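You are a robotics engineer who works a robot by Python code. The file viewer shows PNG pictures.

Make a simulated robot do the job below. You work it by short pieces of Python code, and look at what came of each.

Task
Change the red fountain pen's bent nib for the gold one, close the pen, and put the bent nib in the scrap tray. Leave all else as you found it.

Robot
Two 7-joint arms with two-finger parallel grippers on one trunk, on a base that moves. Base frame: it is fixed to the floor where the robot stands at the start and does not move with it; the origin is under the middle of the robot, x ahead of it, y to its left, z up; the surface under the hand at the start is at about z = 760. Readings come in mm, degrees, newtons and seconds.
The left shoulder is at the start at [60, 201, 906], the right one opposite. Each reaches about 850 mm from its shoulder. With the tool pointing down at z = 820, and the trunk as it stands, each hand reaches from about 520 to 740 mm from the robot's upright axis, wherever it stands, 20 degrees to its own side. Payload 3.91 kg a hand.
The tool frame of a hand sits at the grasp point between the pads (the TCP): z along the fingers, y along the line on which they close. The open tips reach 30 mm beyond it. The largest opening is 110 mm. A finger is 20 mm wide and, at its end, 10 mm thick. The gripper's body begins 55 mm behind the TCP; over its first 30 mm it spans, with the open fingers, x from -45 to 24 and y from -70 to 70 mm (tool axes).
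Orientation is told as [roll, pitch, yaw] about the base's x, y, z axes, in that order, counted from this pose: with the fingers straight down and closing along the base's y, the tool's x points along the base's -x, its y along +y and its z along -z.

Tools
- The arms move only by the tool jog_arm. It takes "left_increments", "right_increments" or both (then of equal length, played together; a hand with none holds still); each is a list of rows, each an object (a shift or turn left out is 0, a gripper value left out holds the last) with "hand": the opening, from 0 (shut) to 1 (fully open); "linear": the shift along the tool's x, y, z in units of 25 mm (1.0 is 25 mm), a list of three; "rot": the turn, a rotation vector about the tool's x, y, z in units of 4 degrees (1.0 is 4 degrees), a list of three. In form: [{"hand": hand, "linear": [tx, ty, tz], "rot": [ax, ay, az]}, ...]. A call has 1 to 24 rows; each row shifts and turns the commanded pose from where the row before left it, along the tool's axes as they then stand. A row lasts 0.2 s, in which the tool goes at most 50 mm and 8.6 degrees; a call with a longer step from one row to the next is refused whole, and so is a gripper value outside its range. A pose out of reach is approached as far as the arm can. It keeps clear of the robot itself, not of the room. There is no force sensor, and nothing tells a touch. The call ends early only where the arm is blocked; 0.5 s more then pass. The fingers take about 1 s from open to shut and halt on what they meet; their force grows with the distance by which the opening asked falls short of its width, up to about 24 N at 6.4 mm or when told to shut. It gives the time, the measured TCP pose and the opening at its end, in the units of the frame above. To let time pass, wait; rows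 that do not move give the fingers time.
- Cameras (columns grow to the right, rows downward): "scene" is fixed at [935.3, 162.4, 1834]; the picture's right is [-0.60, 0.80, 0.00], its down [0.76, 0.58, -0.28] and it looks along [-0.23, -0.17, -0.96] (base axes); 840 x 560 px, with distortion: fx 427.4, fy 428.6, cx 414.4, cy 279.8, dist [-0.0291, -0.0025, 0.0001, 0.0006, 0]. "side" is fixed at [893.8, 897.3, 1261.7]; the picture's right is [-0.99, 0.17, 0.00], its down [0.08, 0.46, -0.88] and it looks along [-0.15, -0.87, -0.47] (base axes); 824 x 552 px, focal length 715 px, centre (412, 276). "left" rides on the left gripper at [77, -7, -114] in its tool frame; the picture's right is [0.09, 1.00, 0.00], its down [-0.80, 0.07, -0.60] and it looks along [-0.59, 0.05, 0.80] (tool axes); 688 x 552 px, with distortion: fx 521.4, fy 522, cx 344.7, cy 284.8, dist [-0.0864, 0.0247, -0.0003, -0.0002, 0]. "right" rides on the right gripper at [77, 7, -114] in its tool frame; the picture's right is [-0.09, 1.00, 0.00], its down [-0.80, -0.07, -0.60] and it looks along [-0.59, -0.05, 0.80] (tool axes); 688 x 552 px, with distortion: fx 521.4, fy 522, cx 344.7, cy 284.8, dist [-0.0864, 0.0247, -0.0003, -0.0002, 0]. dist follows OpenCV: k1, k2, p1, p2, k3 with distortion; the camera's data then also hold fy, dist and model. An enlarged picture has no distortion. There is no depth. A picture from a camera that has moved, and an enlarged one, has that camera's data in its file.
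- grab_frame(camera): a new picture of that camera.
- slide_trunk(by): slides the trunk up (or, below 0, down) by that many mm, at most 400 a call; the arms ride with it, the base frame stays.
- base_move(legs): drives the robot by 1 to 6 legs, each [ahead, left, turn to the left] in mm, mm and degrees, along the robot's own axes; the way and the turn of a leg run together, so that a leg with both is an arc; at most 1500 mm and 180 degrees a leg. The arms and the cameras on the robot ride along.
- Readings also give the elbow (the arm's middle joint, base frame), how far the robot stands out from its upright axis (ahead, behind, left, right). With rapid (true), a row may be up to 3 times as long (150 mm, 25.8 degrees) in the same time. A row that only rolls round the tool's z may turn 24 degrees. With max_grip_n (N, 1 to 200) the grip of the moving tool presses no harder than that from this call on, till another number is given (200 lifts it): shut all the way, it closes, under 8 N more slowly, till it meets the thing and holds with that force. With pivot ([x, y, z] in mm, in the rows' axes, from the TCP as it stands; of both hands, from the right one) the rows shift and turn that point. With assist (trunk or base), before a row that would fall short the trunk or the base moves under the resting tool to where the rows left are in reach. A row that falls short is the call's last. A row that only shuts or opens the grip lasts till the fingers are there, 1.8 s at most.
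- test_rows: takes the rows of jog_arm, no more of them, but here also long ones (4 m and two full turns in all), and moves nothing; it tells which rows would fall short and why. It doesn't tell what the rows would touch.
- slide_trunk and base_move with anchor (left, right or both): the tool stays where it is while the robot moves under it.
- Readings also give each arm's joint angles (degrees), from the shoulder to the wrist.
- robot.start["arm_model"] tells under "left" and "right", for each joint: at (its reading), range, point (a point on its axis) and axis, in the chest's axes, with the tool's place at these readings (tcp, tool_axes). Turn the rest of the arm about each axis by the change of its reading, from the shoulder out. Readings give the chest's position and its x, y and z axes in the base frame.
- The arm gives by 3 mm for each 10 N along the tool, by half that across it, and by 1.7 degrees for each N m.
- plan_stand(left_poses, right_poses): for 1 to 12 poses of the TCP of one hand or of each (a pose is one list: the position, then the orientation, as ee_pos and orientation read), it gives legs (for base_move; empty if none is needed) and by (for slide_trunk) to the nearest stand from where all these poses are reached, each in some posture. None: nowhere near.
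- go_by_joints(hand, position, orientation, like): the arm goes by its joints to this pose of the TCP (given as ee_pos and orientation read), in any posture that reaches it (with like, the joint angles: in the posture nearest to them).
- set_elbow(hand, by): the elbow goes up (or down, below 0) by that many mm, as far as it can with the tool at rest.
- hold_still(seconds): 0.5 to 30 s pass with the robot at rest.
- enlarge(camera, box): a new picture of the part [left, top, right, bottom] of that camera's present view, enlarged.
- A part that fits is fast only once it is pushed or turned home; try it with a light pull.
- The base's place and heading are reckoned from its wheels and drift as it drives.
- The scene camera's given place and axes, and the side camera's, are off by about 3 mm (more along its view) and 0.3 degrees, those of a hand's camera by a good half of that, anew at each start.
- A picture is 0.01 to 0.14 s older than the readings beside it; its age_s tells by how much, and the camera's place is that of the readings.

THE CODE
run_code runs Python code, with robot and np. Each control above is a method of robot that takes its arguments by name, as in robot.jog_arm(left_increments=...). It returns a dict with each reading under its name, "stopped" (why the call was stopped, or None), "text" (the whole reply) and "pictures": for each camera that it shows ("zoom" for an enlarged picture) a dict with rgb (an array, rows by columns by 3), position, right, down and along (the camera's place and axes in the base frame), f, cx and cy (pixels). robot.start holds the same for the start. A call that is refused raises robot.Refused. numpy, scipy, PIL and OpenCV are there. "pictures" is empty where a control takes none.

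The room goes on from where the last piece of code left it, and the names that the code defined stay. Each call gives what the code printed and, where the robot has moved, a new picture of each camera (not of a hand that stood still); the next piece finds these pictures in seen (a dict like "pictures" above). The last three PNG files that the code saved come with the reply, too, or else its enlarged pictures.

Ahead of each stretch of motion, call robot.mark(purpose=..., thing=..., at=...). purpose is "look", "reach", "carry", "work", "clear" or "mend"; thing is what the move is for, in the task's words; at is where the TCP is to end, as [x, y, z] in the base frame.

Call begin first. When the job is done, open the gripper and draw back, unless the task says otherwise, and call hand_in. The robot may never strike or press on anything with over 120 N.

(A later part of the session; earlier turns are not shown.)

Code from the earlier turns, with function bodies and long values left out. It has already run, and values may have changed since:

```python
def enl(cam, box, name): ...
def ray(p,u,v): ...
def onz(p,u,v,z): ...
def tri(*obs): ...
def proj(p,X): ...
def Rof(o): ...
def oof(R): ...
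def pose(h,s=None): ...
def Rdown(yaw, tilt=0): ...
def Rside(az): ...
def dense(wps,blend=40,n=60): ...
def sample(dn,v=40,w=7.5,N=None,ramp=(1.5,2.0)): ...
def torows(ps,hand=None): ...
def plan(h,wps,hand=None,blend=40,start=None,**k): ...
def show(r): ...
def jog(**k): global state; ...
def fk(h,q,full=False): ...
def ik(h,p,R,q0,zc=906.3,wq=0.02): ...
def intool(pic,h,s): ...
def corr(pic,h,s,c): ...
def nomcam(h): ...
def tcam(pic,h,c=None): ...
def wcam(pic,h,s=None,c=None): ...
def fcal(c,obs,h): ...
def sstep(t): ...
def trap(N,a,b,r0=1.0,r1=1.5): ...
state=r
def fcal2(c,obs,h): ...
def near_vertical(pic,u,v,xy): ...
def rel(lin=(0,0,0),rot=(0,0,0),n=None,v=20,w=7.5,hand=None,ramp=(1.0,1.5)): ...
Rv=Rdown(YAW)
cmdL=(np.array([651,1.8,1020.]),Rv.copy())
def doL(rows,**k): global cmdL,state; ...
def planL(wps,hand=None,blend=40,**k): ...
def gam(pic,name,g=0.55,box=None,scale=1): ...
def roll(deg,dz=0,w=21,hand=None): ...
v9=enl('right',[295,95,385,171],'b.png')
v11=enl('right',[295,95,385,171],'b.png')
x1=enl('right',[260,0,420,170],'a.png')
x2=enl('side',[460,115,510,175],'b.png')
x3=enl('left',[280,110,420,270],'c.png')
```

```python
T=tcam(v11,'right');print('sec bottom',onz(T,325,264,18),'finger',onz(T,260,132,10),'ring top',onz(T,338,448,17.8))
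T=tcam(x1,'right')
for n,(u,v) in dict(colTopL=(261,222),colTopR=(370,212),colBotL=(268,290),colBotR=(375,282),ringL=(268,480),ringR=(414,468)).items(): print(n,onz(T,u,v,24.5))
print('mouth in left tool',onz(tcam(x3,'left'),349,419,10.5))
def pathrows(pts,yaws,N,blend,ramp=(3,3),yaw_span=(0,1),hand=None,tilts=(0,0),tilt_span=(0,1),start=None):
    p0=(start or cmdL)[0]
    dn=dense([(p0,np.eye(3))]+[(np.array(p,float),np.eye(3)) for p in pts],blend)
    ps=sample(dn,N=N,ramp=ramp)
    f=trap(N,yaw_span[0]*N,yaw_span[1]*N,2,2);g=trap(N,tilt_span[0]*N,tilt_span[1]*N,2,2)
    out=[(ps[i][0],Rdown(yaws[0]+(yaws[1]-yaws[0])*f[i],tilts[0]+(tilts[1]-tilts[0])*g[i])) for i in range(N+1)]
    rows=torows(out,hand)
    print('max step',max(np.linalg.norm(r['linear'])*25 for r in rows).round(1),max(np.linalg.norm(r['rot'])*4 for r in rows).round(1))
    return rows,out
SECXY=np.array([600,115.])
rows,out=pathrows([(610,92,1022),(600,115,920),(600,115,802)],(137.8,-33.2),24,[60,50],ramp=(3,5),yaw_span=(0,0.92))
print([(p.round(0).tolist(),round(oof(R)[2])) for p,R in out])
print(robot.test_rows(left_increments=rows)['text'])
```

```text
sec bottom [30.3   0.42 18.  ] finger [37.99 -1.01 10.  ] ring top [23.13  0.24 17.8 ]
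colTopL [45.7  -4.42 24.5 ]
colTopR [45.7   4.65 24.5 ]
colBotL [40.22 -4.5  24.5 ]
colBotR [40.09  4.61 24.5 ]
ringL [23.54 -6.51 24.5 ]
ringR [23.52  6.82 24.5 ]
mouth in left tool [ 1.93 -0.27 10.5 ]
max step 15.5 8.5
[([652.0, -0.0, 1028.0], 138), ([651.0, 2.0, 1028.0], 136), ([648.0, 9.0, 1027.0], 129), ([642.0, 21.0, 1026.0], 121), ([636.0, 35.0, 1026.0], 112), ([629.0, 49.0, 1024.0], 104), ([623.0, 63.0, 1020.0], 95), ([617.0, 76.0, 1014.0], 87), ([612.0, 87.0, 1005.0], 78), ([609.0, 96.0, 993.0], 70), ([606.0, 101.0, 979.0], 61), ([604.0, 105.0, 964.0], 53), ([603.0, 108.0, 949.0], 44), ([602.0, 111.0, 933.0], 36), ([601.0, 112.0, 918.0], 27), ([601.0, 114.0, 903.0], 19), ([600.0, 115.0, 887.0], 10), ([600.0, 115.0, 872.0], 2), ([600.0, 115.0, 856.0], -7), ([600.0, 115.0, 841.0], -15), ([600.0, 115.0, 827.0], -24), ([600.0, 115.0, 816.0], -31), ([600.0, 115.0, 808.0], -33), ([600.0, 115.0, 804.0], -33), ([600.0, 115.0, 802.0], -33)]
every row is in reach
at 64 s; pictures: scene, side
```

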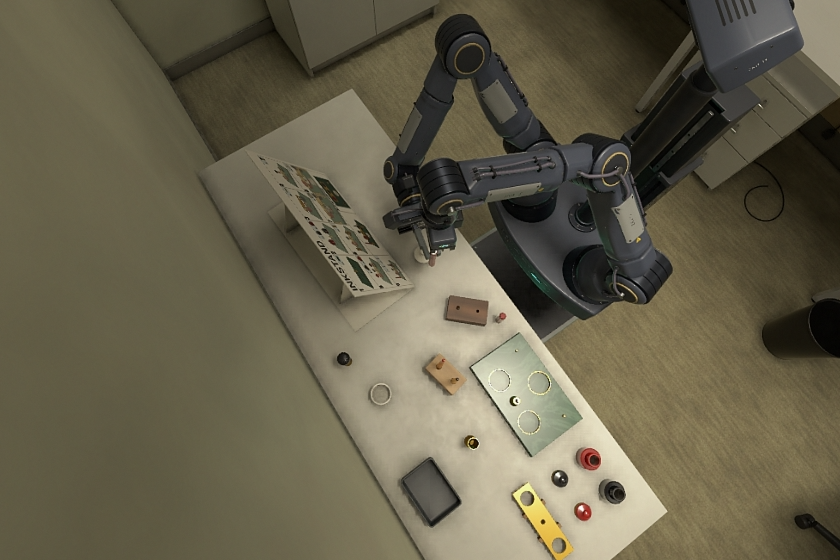

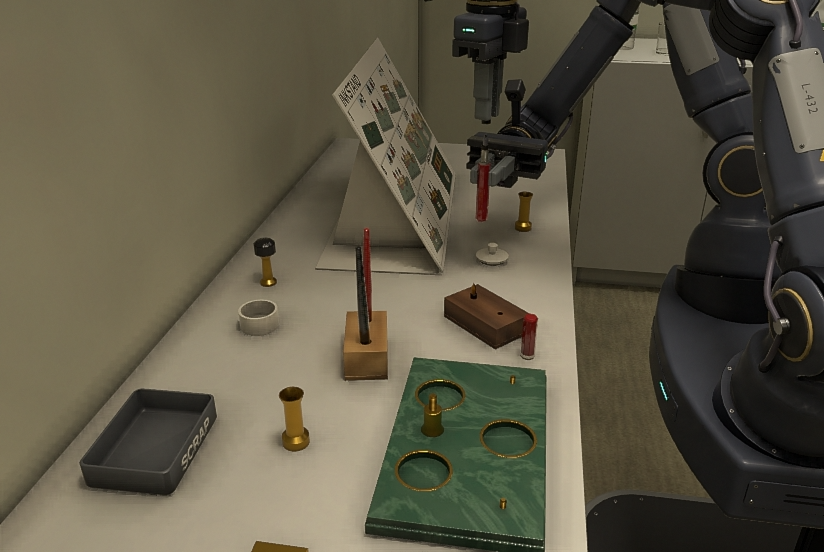

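```python
r=doL(rows)
y1=enl('left',[280,130,420,290],'a.png');gam(y1,'a.png',0.7)
y2=enl('side',[510,275,575,335],'b.png');gam(y2,'b.png',0.7)
```

```text
L [600.4, 115.7, 801.8] [0.2, -0.1, -33.1] w 12.5 j [-68.7, 39.8, -38.2, 112.1, 9.5, 47.1, 13.3] | cmd [600. 115. 802.] [  0.    0.  -33.2] | R [639.2, -20.2, 915.1] 15.3 t 69.1 stopped None
a.png (548, 688, 3) {'position': array([531.9, 151.7, 915.4]), 'right': array([0.47, 0.88, 0.  ]), 'down': array([ 0.71, -0.38,  0.6 ]), 'along': array([ 0.53, -0.28, -0.8 ]), 'f': np.float64(1772.1), 'cx': np.float64(325.7), 'cy': np.float64(530.1), 'age_s': np.float64(0.039)}
b.png (552, 824, 3) {'position': array([ 893.8,  897.3, 1261.7]), 'right': array([-0.99,  0.17,  0.  ]), 'down': array([ 0.08,  0.46, -0.88]), 'along': array([-0.15, -0.87, -0.47]), 'f': np.float64(6578.4), 'cx': np.float64(-788.6), 'cy': np.float64(9.2), 'age_s': np.float64(0.026)}
at 69 s; pictures: scene, left, side, a.png, b.png
```

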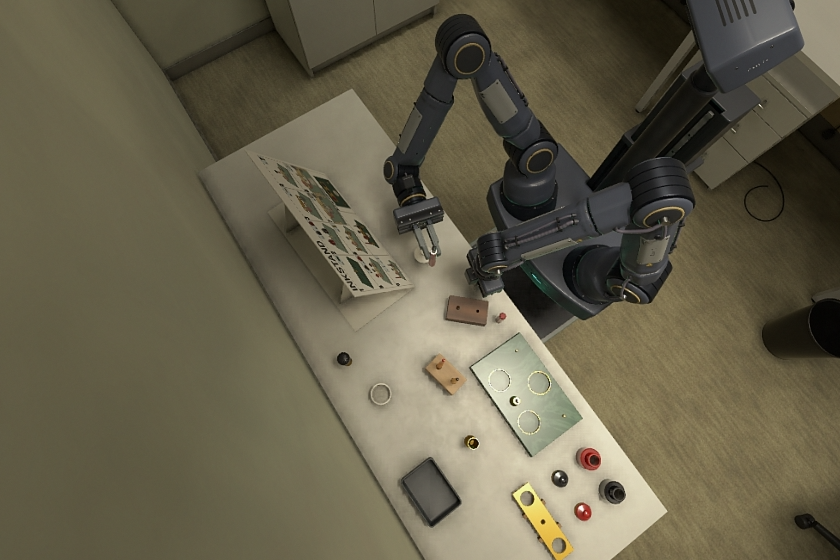

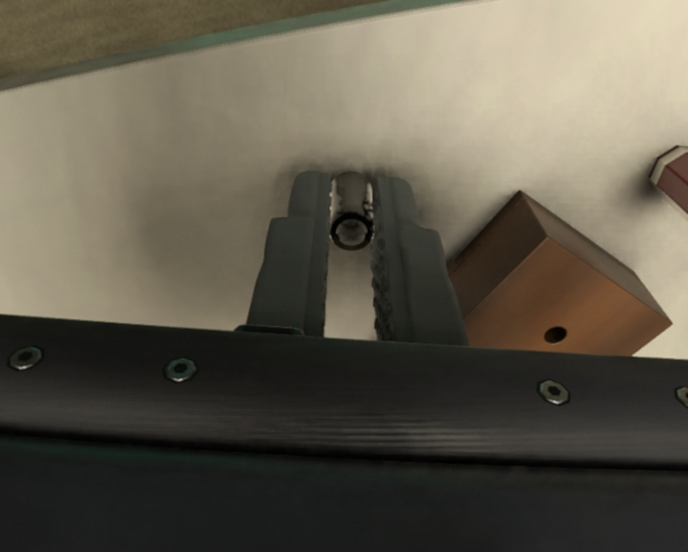

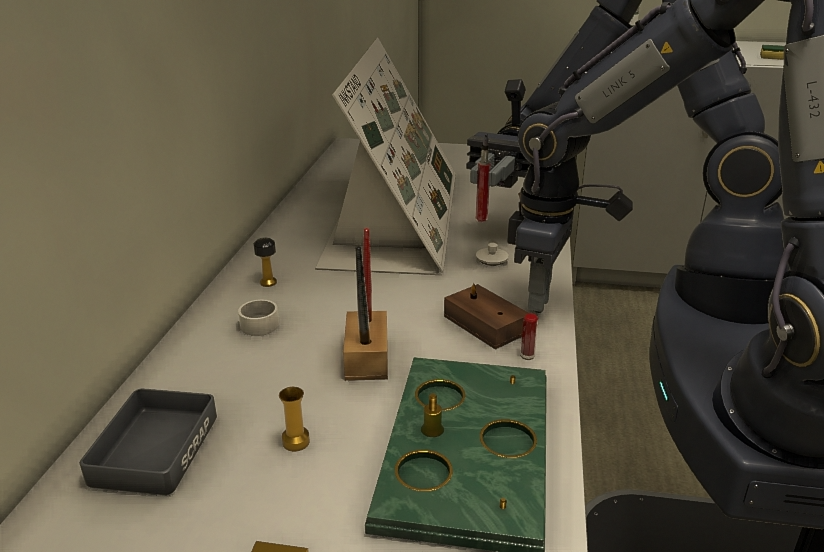

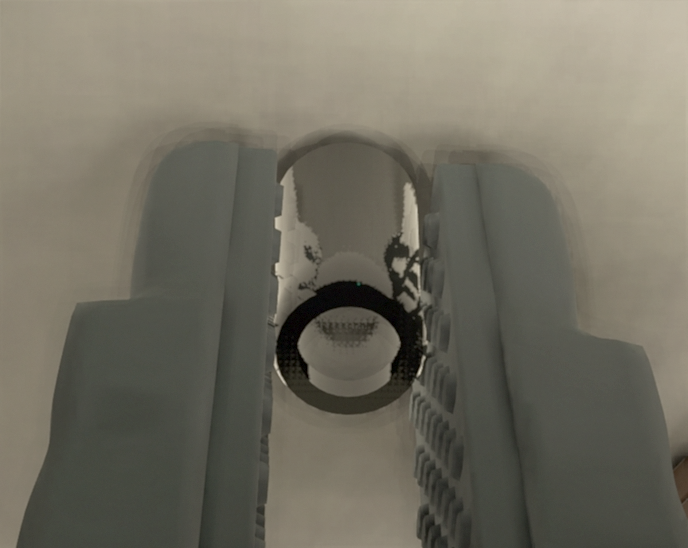

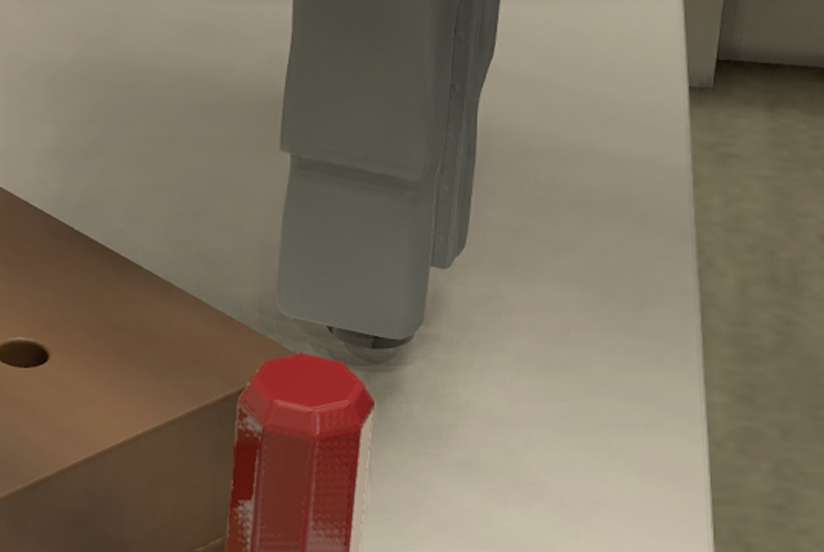

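```python
Lc=seen['left'];T=tcam(Lc,'left')
for z in (9,11,13,15):
    A=onz(T,548,237,z);B=onz(T,672,323,z);H=onz(T,555,334,z);print(z,np.linalg.norm(A-B).round(1),np.linalg.norm(A-H).round(1),A,onz(T,521,191,z+29.6))
r=doL(rel((0,0,4.6),n=4))
y3=enl('left',[280,130,420,290],'a.png');gam(y3,'a.png',0.7)
y4=enl('side',[510,275,575,335],'b.png');gam(y4,'b.png',0.7)
```

```text
9 57.3 37.2 [ 6.11 53.52  9.  ] [ 5.41 54.39 38.6 ]
11 58.2 37.8 [ 4.98 54.54 11.  ] [ 4.49 55.22 40.6 ]
13 59.1 38.4 [ 3.85 55.56 13.  ] [ 3.58 56.05 42.6 ]
15 60.1 39.0 [ 2.72 56.58 15.  ] [ 2.66 56.88 44.6 ]
L [600.9, 115.7, 798.8] [0.1, 0.0, -33.0] w 12.5 j [-68.3, 40.3, -37.9, 112.2, 9.7, 46.4, 13.1] | cmd [600.  115.  797.4] [  0.    0.  -33.2] | R [639.2, -20.2, 915.1] 15.3 t 70.2 stopped None
a.png (548, 688, 3) {'position': array([532.6, 152.2, 912.5]), 'right': array([0.47, 0.88, 0.  ]), 'down': array([ 0.71, -0.38,  0.6 ]), 'along': array([ 0.53, -0.28, -0.8 ]), 'f': np.float64(1772.1), 'cx': np.float64(325.7), 'cy': np.float64(530.1), 'age_s': np.float64(0.037)}
b.png (552, 824, 3) {'position': array([ 893.8,  897.3, 1261.7]), 'right': array([-0.99,  0.17,  0.  ]), 'down': array([ 0.08,  0.46, -0.88]), 'along': array([-0.15, -0.87, -0.47]), 'f': np.float64(6578.4), 'cx': np.float64(-788.6), 'cy': np.float64(9.2), 'age_s': np.float64(0.024)}
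at 70 s; pictures: scene, left, side, a.png, b.png
```

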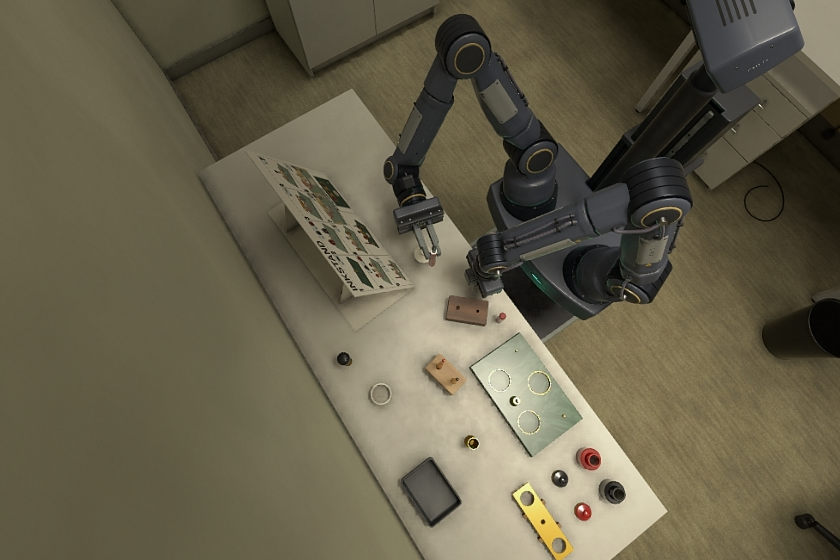

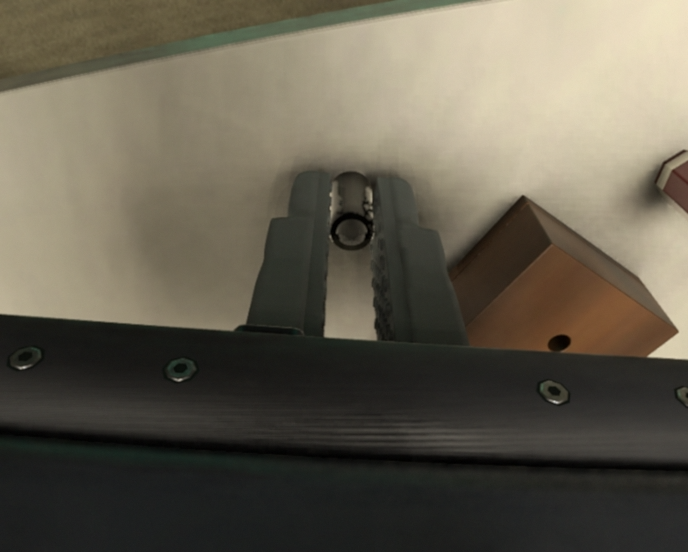

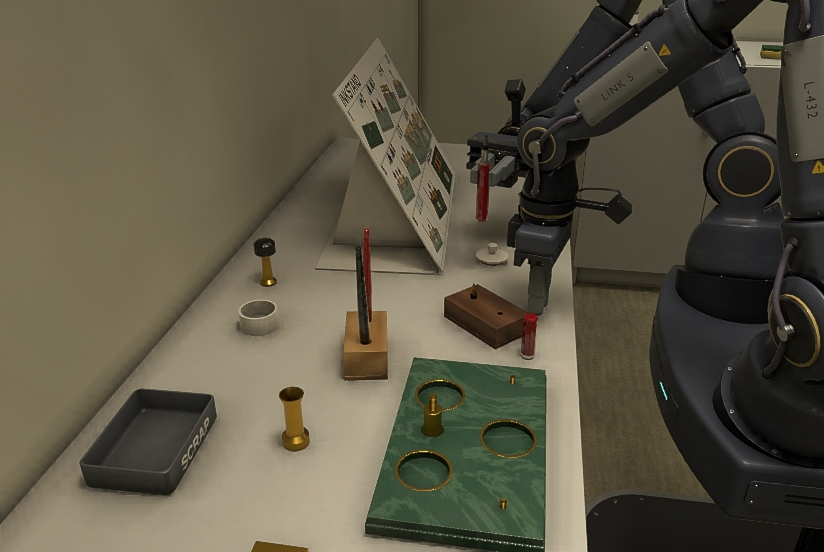

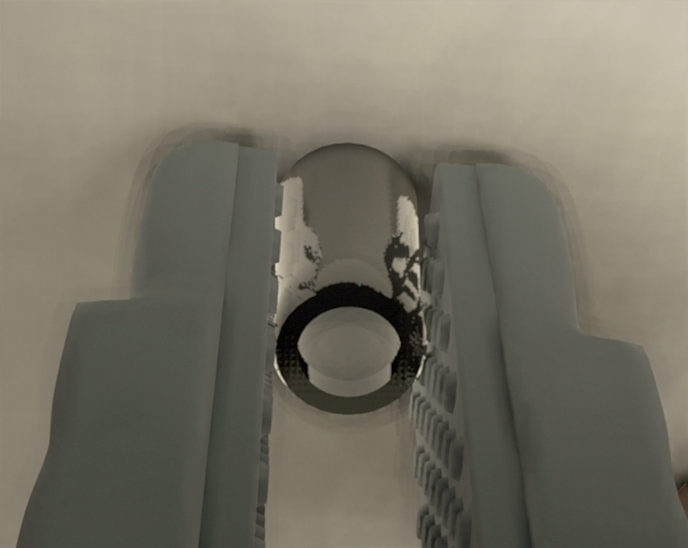

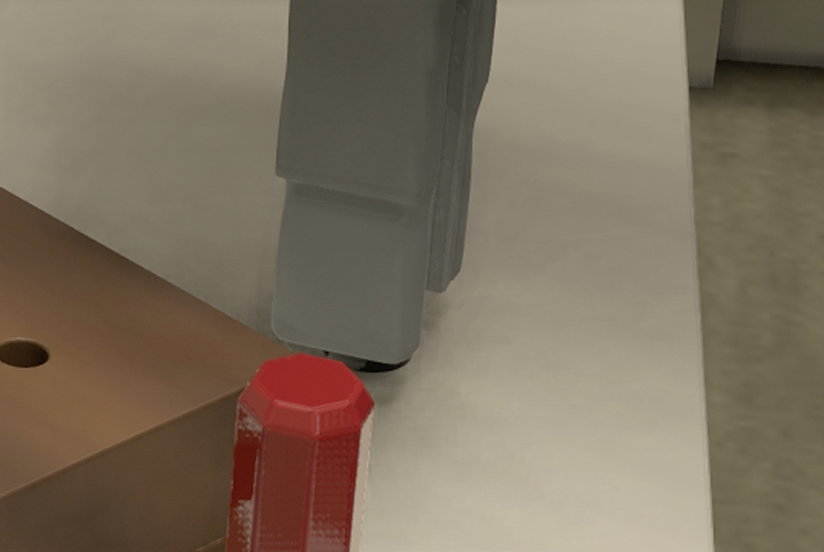

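```python
SEC_DOWN=(cmdL[0].copy(),cmdL[1].copy())
robot.mark(purpose="clear",thing="pen's grip section",at=[600,115,850])
r=doL([dict(hand=0.21)])
y5=robot.enlarge(camera='left',box=[280,130,420,290])['pictures']['zoom'];gam(y5,'c.png',0.7)
robot.mark(purpose="reach",thing="bent nib",at=[651.3,0,985.6])
rows=planL([((600,115,880),Rv),((622,66,1035),Rv),((651.3,0,1032),Rv),((651.3,0,1016),Rv)],blend=[50,35,10],v=32,ramp=(3,3))
print(len(rows))
r=doL(rows)
y6=enl('left',[295,120,405,230],'a.png');gam(y6,'a.png',0.7)
y7=enl('side',[510,275,575,335],'b.png');gam(y7,'b.png',0.7)
```

```text
L [600.8, 116.8, 797.1] [0.1, -0.1, -33.4] w 23.2 j [-68.1, 40.4, -37.7, 112.2, 9.6, 46.4, 12.7] | cmd [600.  115.  797.4] [  0.    0.  -33.2] | R [639.2, -20.2, 915.1] 15.3 t 71.0 stopped None
14
L [649.5, -0.2, 1015.5] [0.1, 0.0, -33.4] w 23.2 j [-64.7, 46.8, -38.2, 57.9, 10.1, 94.1, 18.2] | cmd [ 651.3   -0.  1016. ] [  0.    0.  -33.2] | R [639.1, -20.1, 915.1] 15.3 t 74.1 stopped None
a.png (548, 688, 3) {'position': array([ 581.2,   36.2, 1129.5]), 'right': array([0.47, 0.88, 0.  ]), 'down': array([ 0.71, -0.38,  0.59]), 'along': array([ 0.52, -0.28, -0.81]), 'f': np.float64(2565.6), 'cx': np.float64(317.5), 'cy': np.float64(817.4), 'age_s': np.float64(0.029)}
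b.png (552, 824, 3) {'position': array([ 893.8,  897.3, 1261.7]), 'right': array([-0.99,  0.17,  0.  ]), 'down': array([ 0.08,  0.46, -0.88]), 'along': array([-0.15, -0.87, -0.47]), 'f': np.float64(6578.4), 'cx': np.float64(-788.6), 'cy': np.float64(9.2), 'age_s': np.float64(0.049)}
at 74 s; pictures: scene, left, side, c.png, a.png, b.png
```

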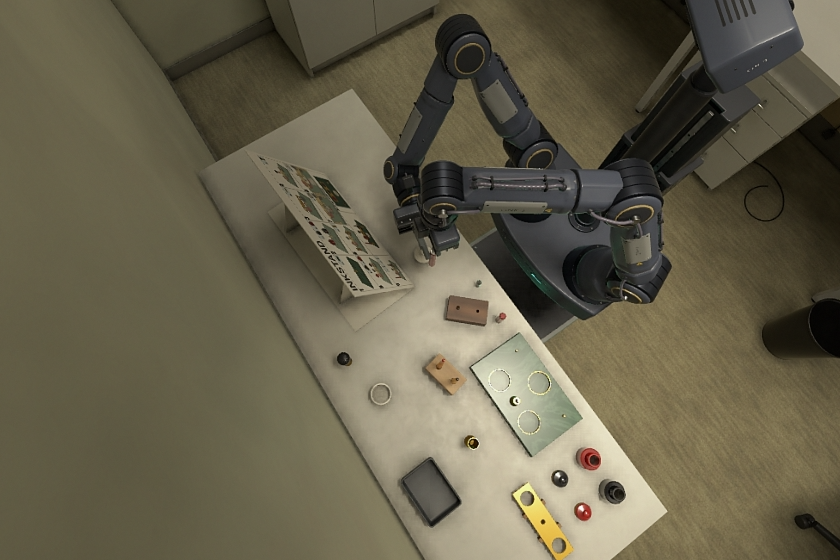

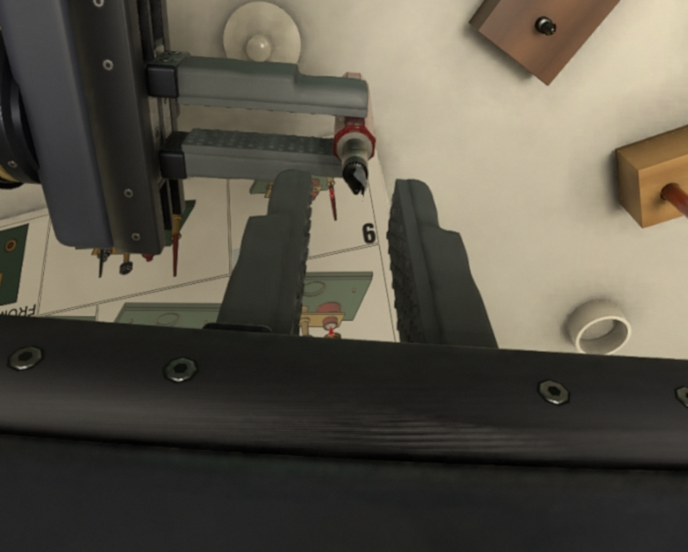

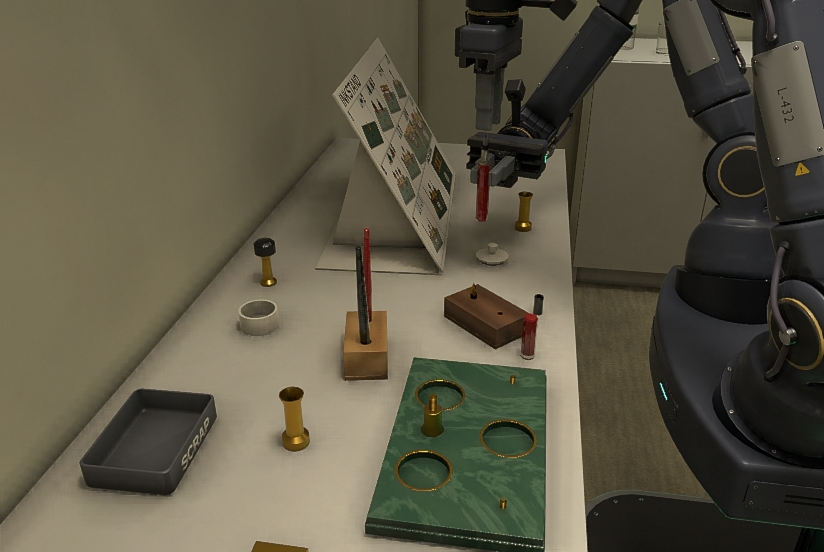

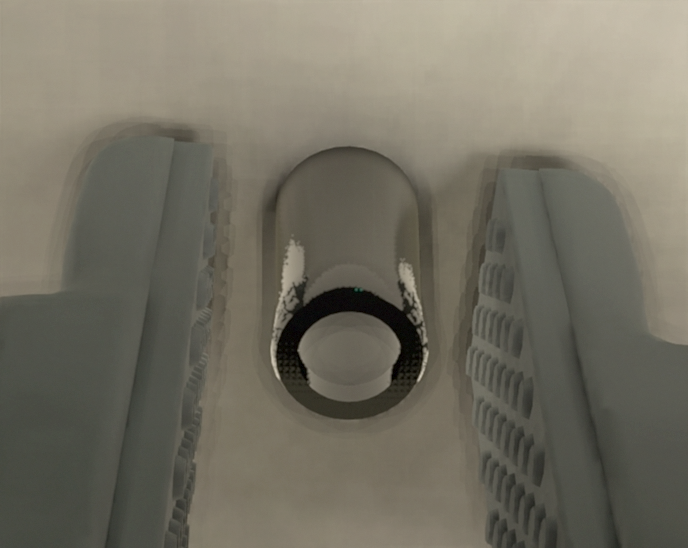

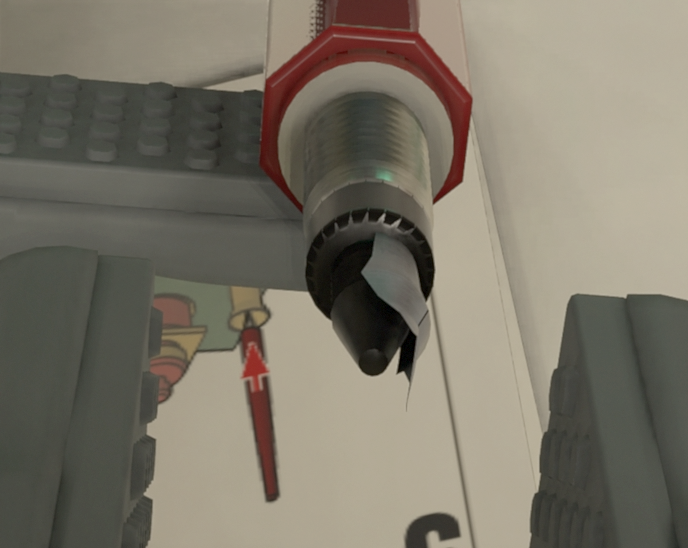

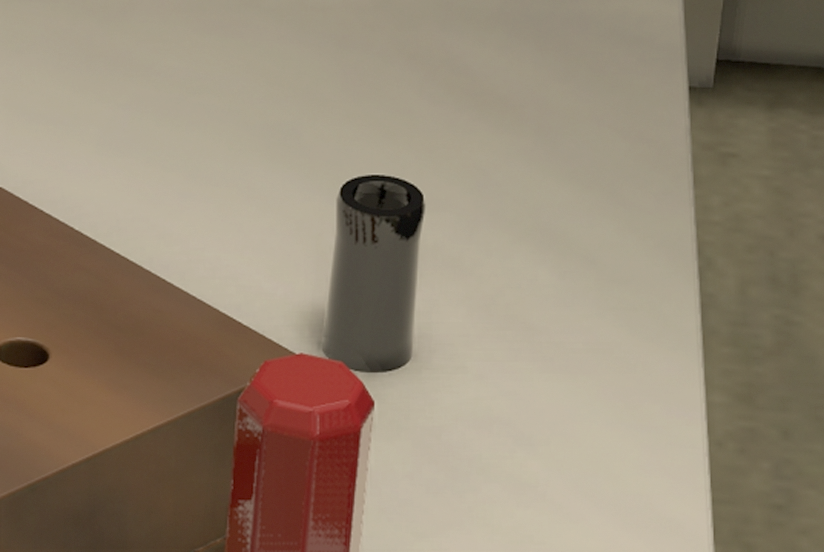

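```python
T=tcam(y6,'left')
a=onz(T,370,268,55.1);print(a,onz(T,306,262,55.1),onz(T,435,273,55.1))
print('barrel oct', onz(T,261,160,80.5),onz(T,473,98,80.5),onz(T,335,26,80.5),onz(T,417,32,80.5))
p,R=cmdL
rows=planL([(p+R@[a[0],a[1],8],R),(p+R@[a[0],a[1],29.6],R)],blend=5,v=10)
r=doL(rows)
a1=enl('left',[295,140,405,250],'a.png');gam(a1,'a.png',0.7)
a2=enl('right',[270,40,400,144],'b.png');gam(a2,'b.png',0.7)
a3=enl('side',[460,120,510,175],'c.png');gam(a3,'c.png',0.7)
```

```text
[-0.93  1.75 55.1 ] [-0.87 -2.75 55.1 ] [-0.92  6.33 55.1 ]
barrel oct [-4.05 -6.15 80.5 ] [ 2.38  9.84 80.5 ] [ 7.08 -1.32 80.5 ] [ 7.16  4.95 80.5 ]
L [653.6, 2.9, 986.3] [0.1, -0.1, -33.4] w 23.2 j [-64.8, 46.7, -37.9, 63.3, 9.9, 88.7, 17.6] | cmd [653.    1.  986.4] [  0.    0.  -33.2] | R [639.2, -20.3, 915.1] 15.3 t 75.4 stopped None
a.png (548, 688, 3) {'position': array([ 585.3,   38.9, 1101.1]), 'right': array([0.48, 0.88, 0.  ]), 'down': array([ 0.71, -0.38,  0.59]), 'along': array([ 0.52, -0.28, -0.8 ]), 'f': np.float64(2575.8), 'cx': np.float64(317.4), 'cy': np.float64(719.7), 'age_s': np.float64(0.026)}
b.png (548, 688, 3) {'position': array([ 581.3, -117.3,  990.4]), 'right': array([ 0.83, -0.55, -0.09]), 'down': array([-0.39, -0.46, -0.8 ]), 'along': array([ 0.4 ,  0.7 , -0.59]), 'f': np.float64(2647.3), 'cx': np.float64(394.2), 'cy': np.float64(1266.0), 'age_s': np.float64(0.045)}
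c.png (552, 824, 3) {'position': array([ 893.8,  897.3, 1261.7]), 'right': array([-0.99,  0.17,  0.  ]), 'down': array([ 0.08,  0.46, -0.88]), 'along': array([-0.15, -0.87, -0.47]), 'f': np.float64(7176.5), 'cx': np.float64(-320.7), 'cy': np.float64(1565.7), 'age_s': np.float64(0.047)}
at 75 s; pictures: scene, left, side, a.png, b.png, c.png
```

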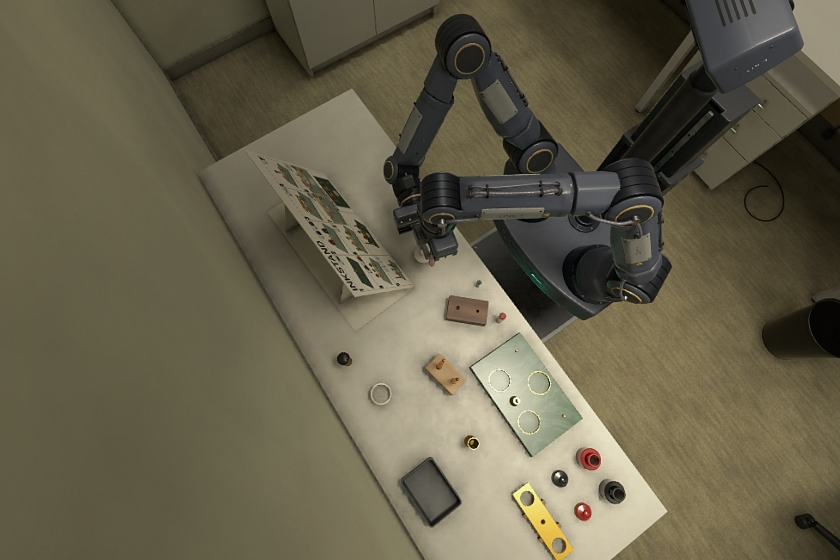

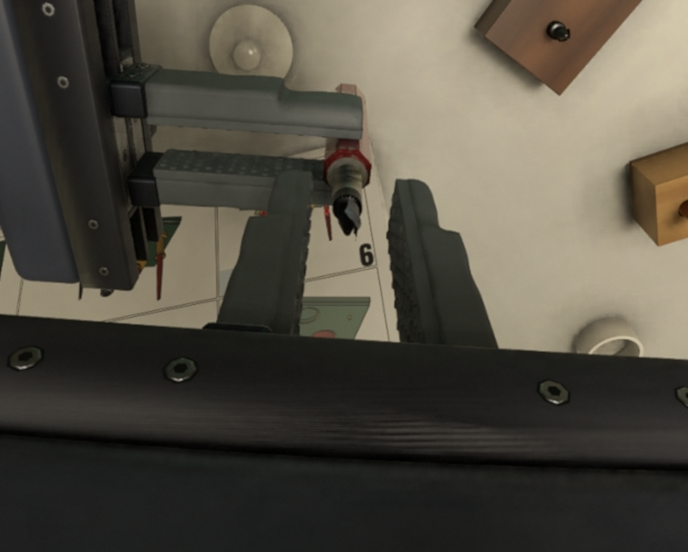

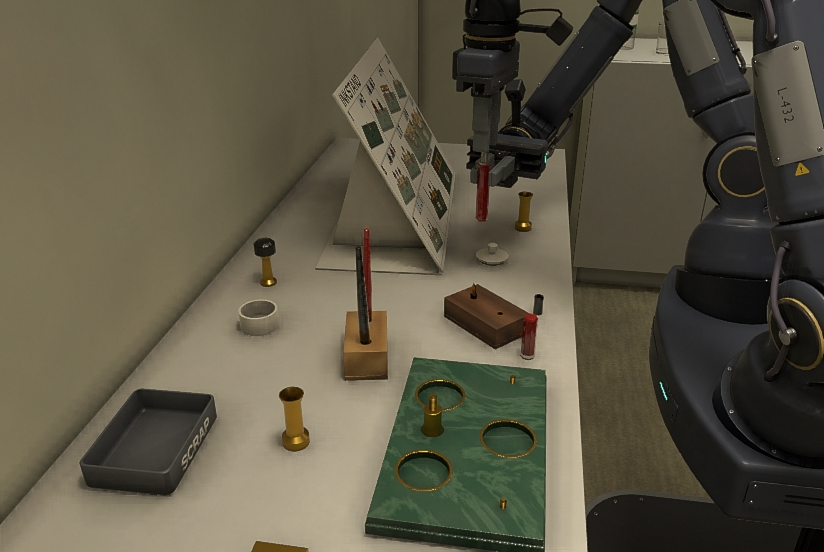

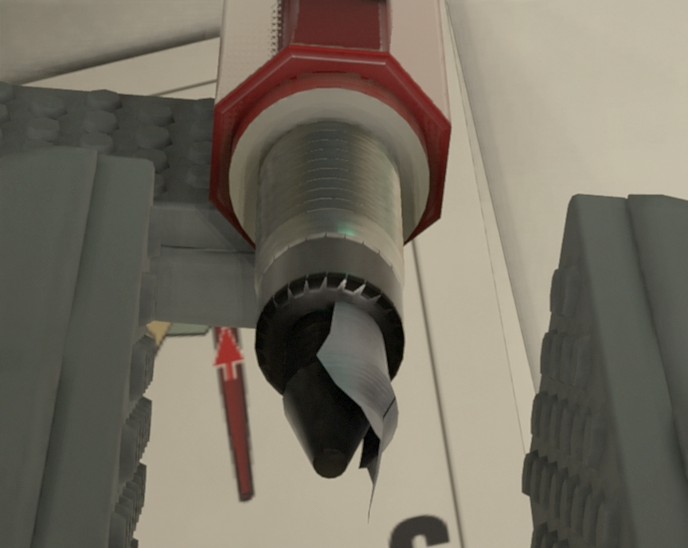

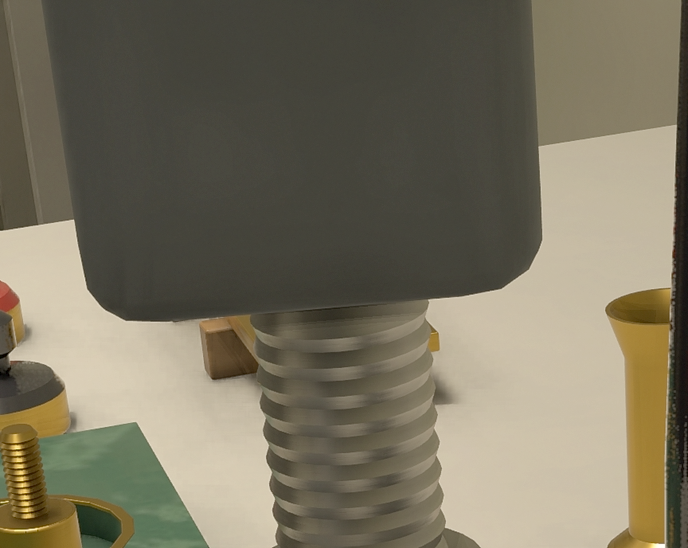

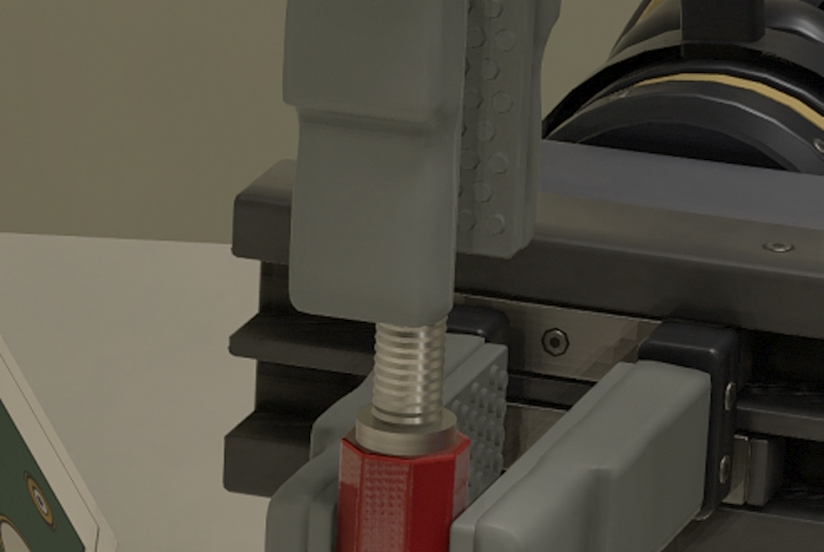

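```python
T=tcam(a1,'left')
for z in (25,25.5,26.5): print(z,onz(T,330,340,z),onz(T,256,333,z),onz(T,404,346,z))
T=tcam(a2,'right')
for z in (4,6,8): print(z,onz(T,310,311,z),(onz(T,83,260,z)+onz(T,541,230,z))/2)
# joint fit of the left tool's place in the right tool frame from the collar's bottom edge and barrel corners
T=tcam(a1,'left');print('collar bottom front',[onz(T,328,237,z) for z in(30,31,32)])
print('oct',[onz(T,u,v,51) for u,v in((294,44),(389,51),(216,99),(452,122))])
```

```text
25 [ 1.44 -1.37 25.  ] [ 1.52 -5.81 25.  ] [ 1.42  3.08 25.  ]
25.5 [ 1.17 -1.34 25.5 ] [ 1.26 -5.8  25.5 ] [ 1.15  3.13 25.5 ]
26.5 [ 0.64 -1.29 26.5 ] [ 0.73 -5.78 26.5 ] [ 0.62  3.21 26.5 ]
4 [43.32 -0.27  4.  ] [46.16  0.08  4.  ]
6 [42.74 -0.39  6.  ] [45.62 -0.03  6.  ]
8 [42.15 -0.5   8.  ] [45.08 -0.13  8.  ]
collar bottom front [array([ 5.72, -1.85, 30.  ]), array([ 5.23, -1.81, 31.  ]), array([ 4.75, -1.76, 32.  ])]
oct [array([ 9.24, -4.37, 51.  ]), array([ 9.31,  1.93, 51.  ]), array([ 4.97, -9.26, 51.  ]), array([ 4.71,  6.67, 51.  ])]
at 75 s; pictures: none, as the robot has not moved
```

```python
r=doL([dict(linear=[0,-1.2/25,2.0/25])])
a4=enl('left',[295,140,405,250],'a.png');gam(a4,'a.png',0.7)
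a5=enl('right',[270,40,400,144],'b.png');gam(a5,'b.png',0.7)
```

```text
L [652.8, 1.6, 984.6] [0.1, -0.1, -33.4] w 23.2 j [-64.8, 46.9, -37.8, 63.6, 10.0, 88.2, 17.7] | cmd [652.4  -0.  984.4] [  0.    0.  -33.2] | R [639.2, -20.3, 915.0] 15.3 t 75.9 stopped None
a.png (548, 688, 3) {'position': array([ 584. ,   37.2, 1098.2]), 'right': array([0.48, 0.88, 0.  ]), 'down': array([ 0.71, -0.38,  0.59]), 'along': array([ 0.52, -0.28, -0.8 ]), 'f': np.float64(2575.8), 'cx': np.float64(317.4), 'cy': np.float64(719.7), 'age_s': np.float64(0.025)}
b.png (548, 688, 3) {'position': array([ 581.3, -117.4,  990.4]), 'right': array([ 0.83, -0.55, -0.09]), 'down': array([-0.39, -0.46, -0.8 ]), 'along': array([ 0.4 ,  0.7 , -0.59]), 'f': np.float64(2647.3), 'cx': np.float64(394.2), 'cy': np.float64(1266.0), 'age_s': np.float64(0.044)}
at 76 s; pictures: scene, side, a.png, b.png
```

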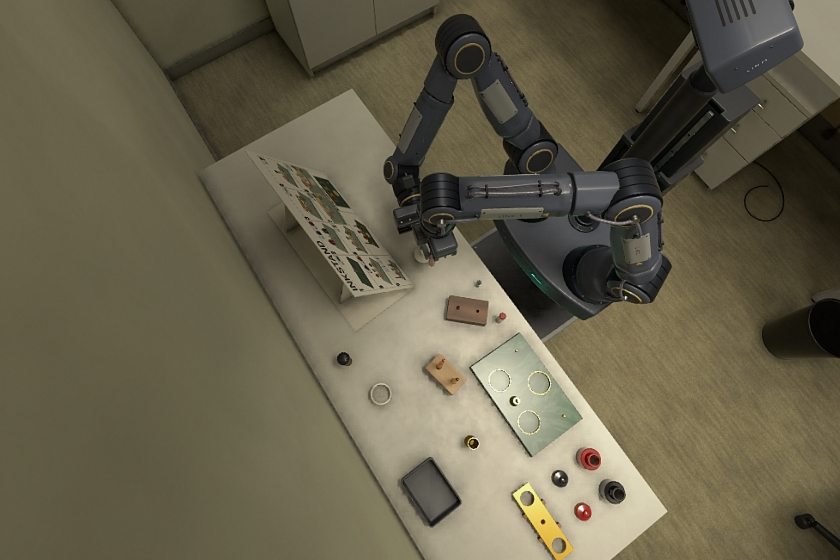

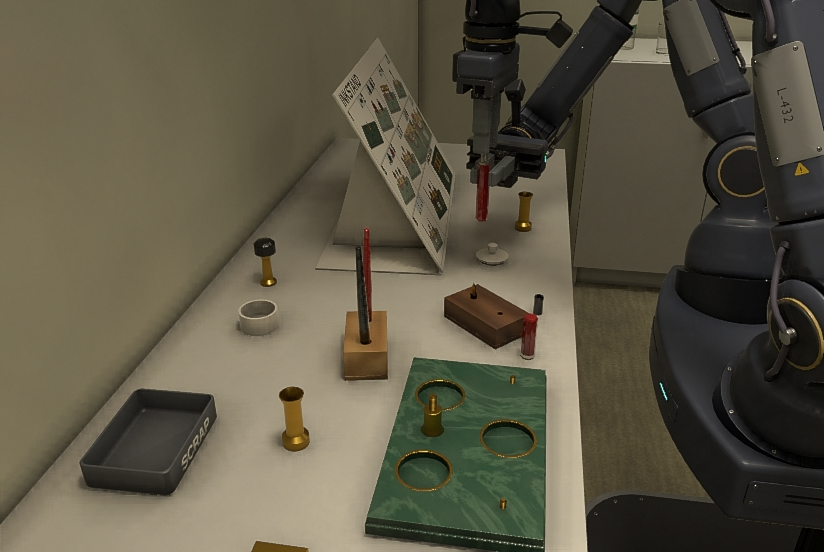

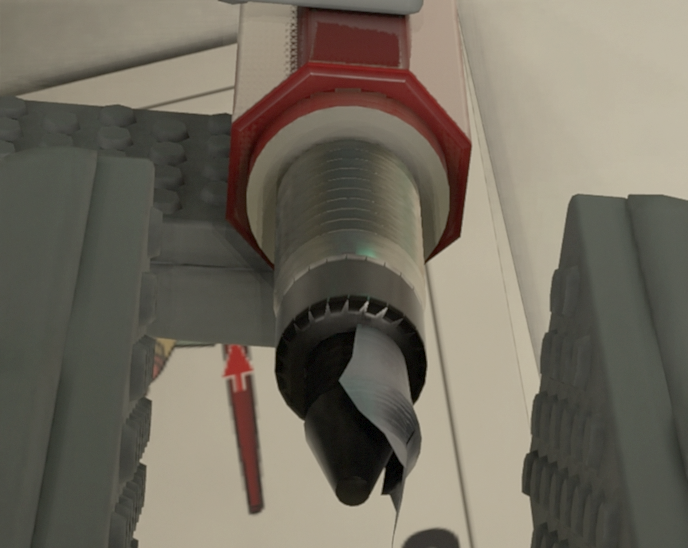

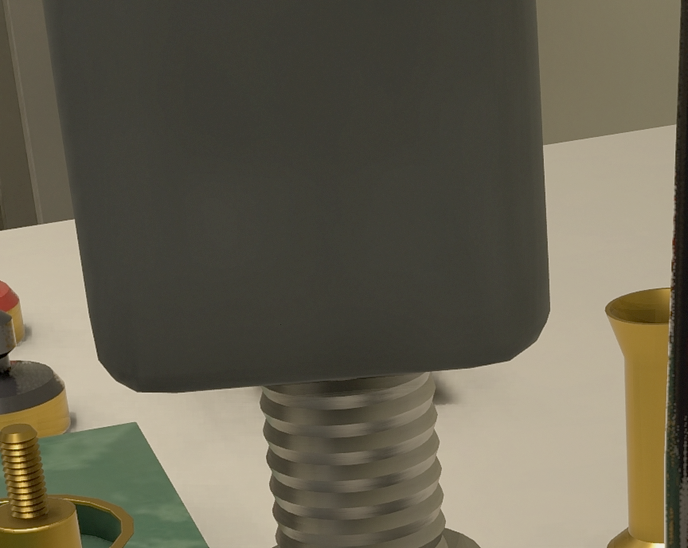

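```python
T=tcam(a4,'left')
for z in (24.5,25.5): print(z,onz(T,351,365,z))
T=tcam(a5,'right')
for z in (4.7,): print(z,onz(T,320,382,z),(onz(T,94,340,z)+onz(T,549,300,z))/2)
```

```text
24.5 [ 0.14  0.01 24.5 ]
25.5 [-0.41  0.07 25.5 ]
4.7 [39.91 -0.19  4.7 ] [42.68  0.12  4.7 ]
at 76 s; pictures: none, as the robot has not moved
```

```python
r=doL([dict(hand=0.0)])
NIB_IN=(cmdL[0].copy(),cmdL[1].copy())
a6=robot.enlarge(camera='left',box=[295,140,405,250])['pictures']['zoom'];gam(a6,'a.png',0.7)
a7=robot.enlarge(camera='right',box=[270,40,400,144])['pictures']['zoom']
robot.mark(purpose="work",thing="draw the bent nib out of the pen",at=list(cmdL[0]+[0,0,30]))
r=doL(rel((0,0,-6),n=3))
a8=enl('right',[270,40,400,144],'b.png');gam(a8,'b.png',0.7)
a9=enl('left',[295,140,405,250],'c.png');gam(a9,'c.png',0.7)
```

```text
L [652.8, 2.0, 985.1] [0.1, 0.1, -33.0] w 7.4 j [-64.8, 46.9, -37.9, 63.5, 10.1, 88.4, 18.2] | cmd [652.4  -0.  984.4] [  0.    0.  -33.2] | R [639.3, -20.3, 915.1] 15.3 t 76.7 stopped None
L [652.3, 1.6, 988.6] [0.2, 0.2, -33.0] w 7.9 j [-64.7, 47.0, -37.8, 62.6, 9.9, 89.3, 18.3] | cmd [652.4  -0.  990.4] [  0.    0.  -33.2] | R [639.3, -19.4, 916.7] 15.3 t 77.6 stopped None
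b.png (548, 688, 3) {'position': array([ 581.3, -118.8,  992.2]), 'right': array([ 0.83, -0.55, -0.09]), 'down': array([-0.38, -0.45, -0.81]), 'along': array([ 0.4 ,  0.7 , -0.59]), 'f': np.float64(2647.3), 'cx': np.float64(394.2), 'cy': np.float64(1266.0), 'age_s': np.float64(0.041)}
c.png (548, 688, 3) {'position': array([ 582.7,   36. , 1103.1]), 'right': array([0.47, 0.88, 0.  ]), 'down': array([ 0.71, -0.38,  0.59]), 'along': array([ 0.52, -0.28, -0.81]), 'f': np.float64(2575.8), 'cx': np.float64(317.4), 'cy': np.float64(719.7), 'age_s': np.float64(0.055)}
at 78 s; pictures: scene, right, left, side, a.png, b.png, c.png
```

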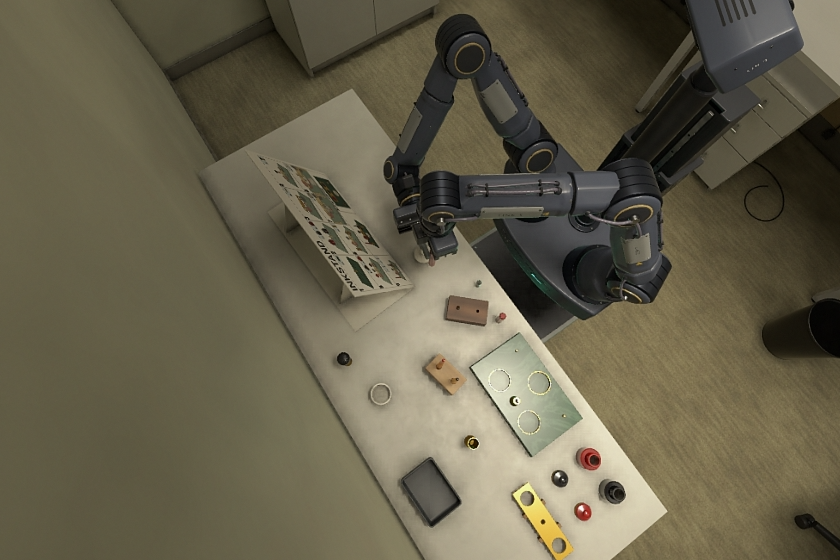

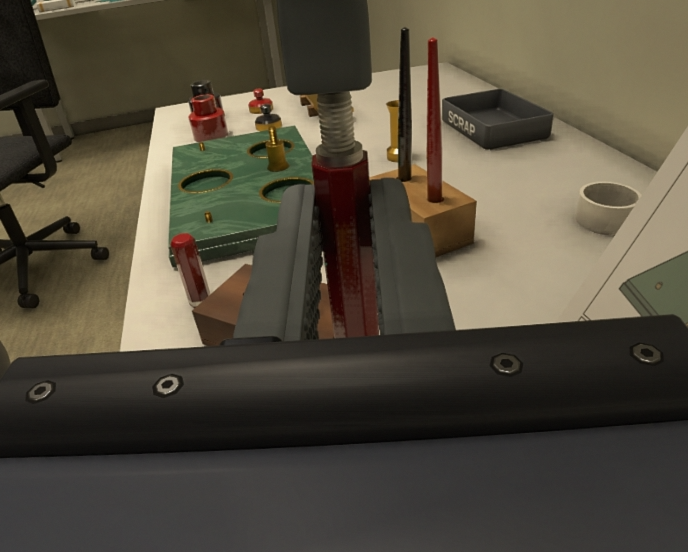

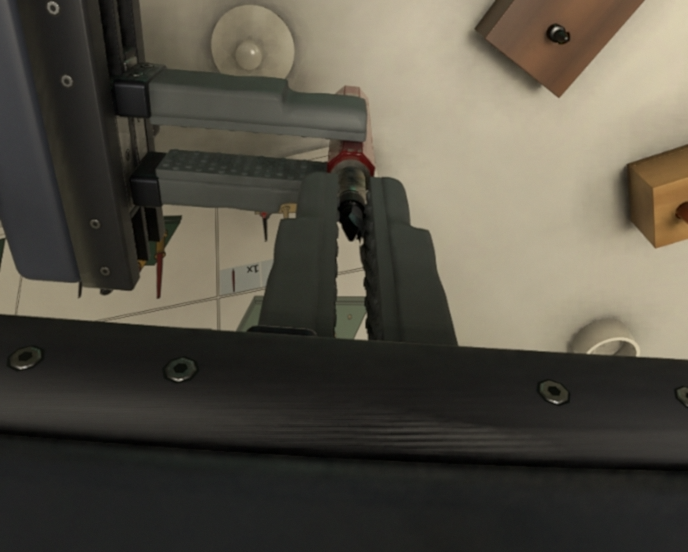

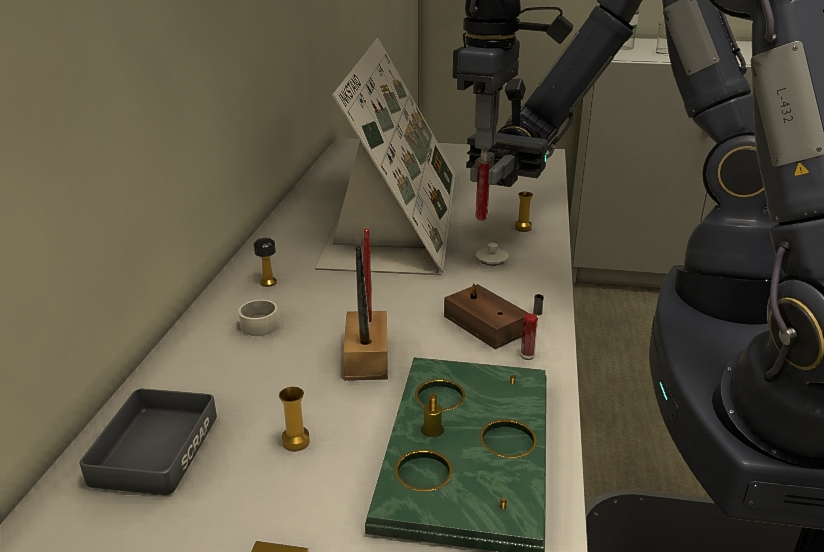

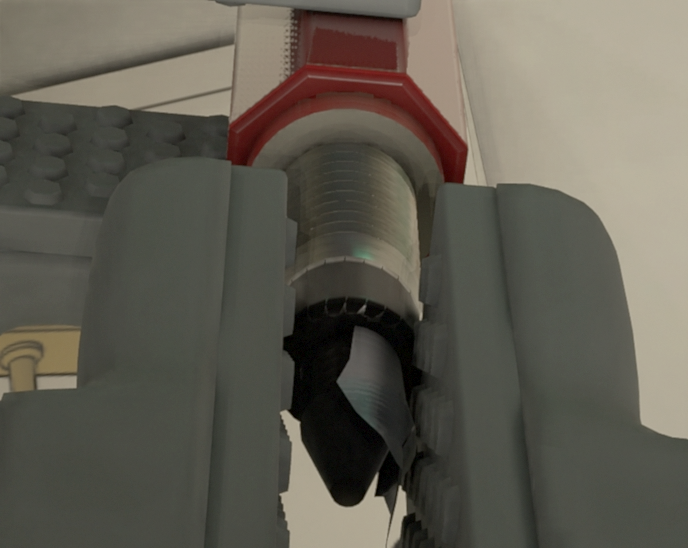

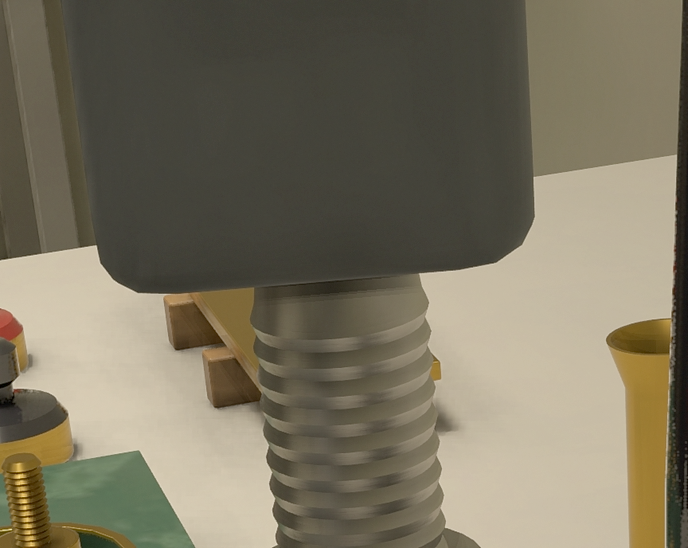

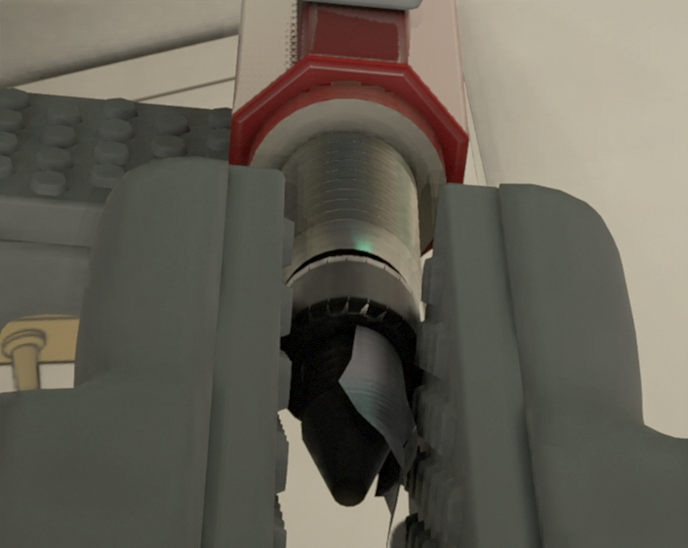

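```python
r=doL(rel((0,0,-22),v=4,ramp=(1,1.5)))
a10=enl('right',[275,10,395,130],'a.png');gam(a10,'a.png',0.7)
a11=enl('left',[295,120,405,250],'b.png');gam(a11,'b.png',0.7)
a12=enl('side',[460,115,510,170],'c.png');gam(a12,'c.png',0.7)
```

```text
L [651.6, 1.1, 1011.9] [0.2, 0.0, -33.0] w 7.9 j [-65.0, 46.9, -39.1, 58.9, 10.6, 93.2, 18.1] | cmd [ 652.4   -0.  1012.4] [  0.    0.  -33.2] | R [638.6, -19.5, 916.0] 15.3 t 79.5 stopped None
a.png (548, 688, 3) {'position': array([ 580. , -118.6,  991.1]), 'right': array([ 0.83, -0.55, -0.09]), 'down': array([-0.39, -0.46, -0.8 ]), 'along': array([ 0.4 ,  0.7 , -0.59]), 'f': np.float64(2277.3), 'cx': np.float64(387.2), 'cy': np.float64(1227.9), 'age_s': np.float64(0.054)}
b.png (548, 688, 3) {'position': array([ 583.5,   37.1, 1125.8]), 'right': array([0.47, 0.88, 0.  ]), 'down': array([ 0.71, -0.38,  0.6 ]), 'along': array([ 0.53, -0.28, -0.8 ]), 'f': np.float64(2175.0), 'cx': np.float64(321.5), 'cy': np.float64(692.9), 'age_s': np.float64(0.035)}
c.png (552, 824, 3) {'position': array([ 893.8,  897.3, 1261.7]), 'right': array([-0.99,  0.17,  0.  ]), 'down': array([ 0.08,  0.46, -0.88]), 'along': array([-0.15, -0.87, -0.47]), 'f': np.float64(7176.5), 'cx': np.float64(-320.7), 'cy': np.float64(1615.9), 'age_s': np.float64(0.022)}
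at 79 s; pictures: scene, right, left, side, a.png, b.png, c.png
```

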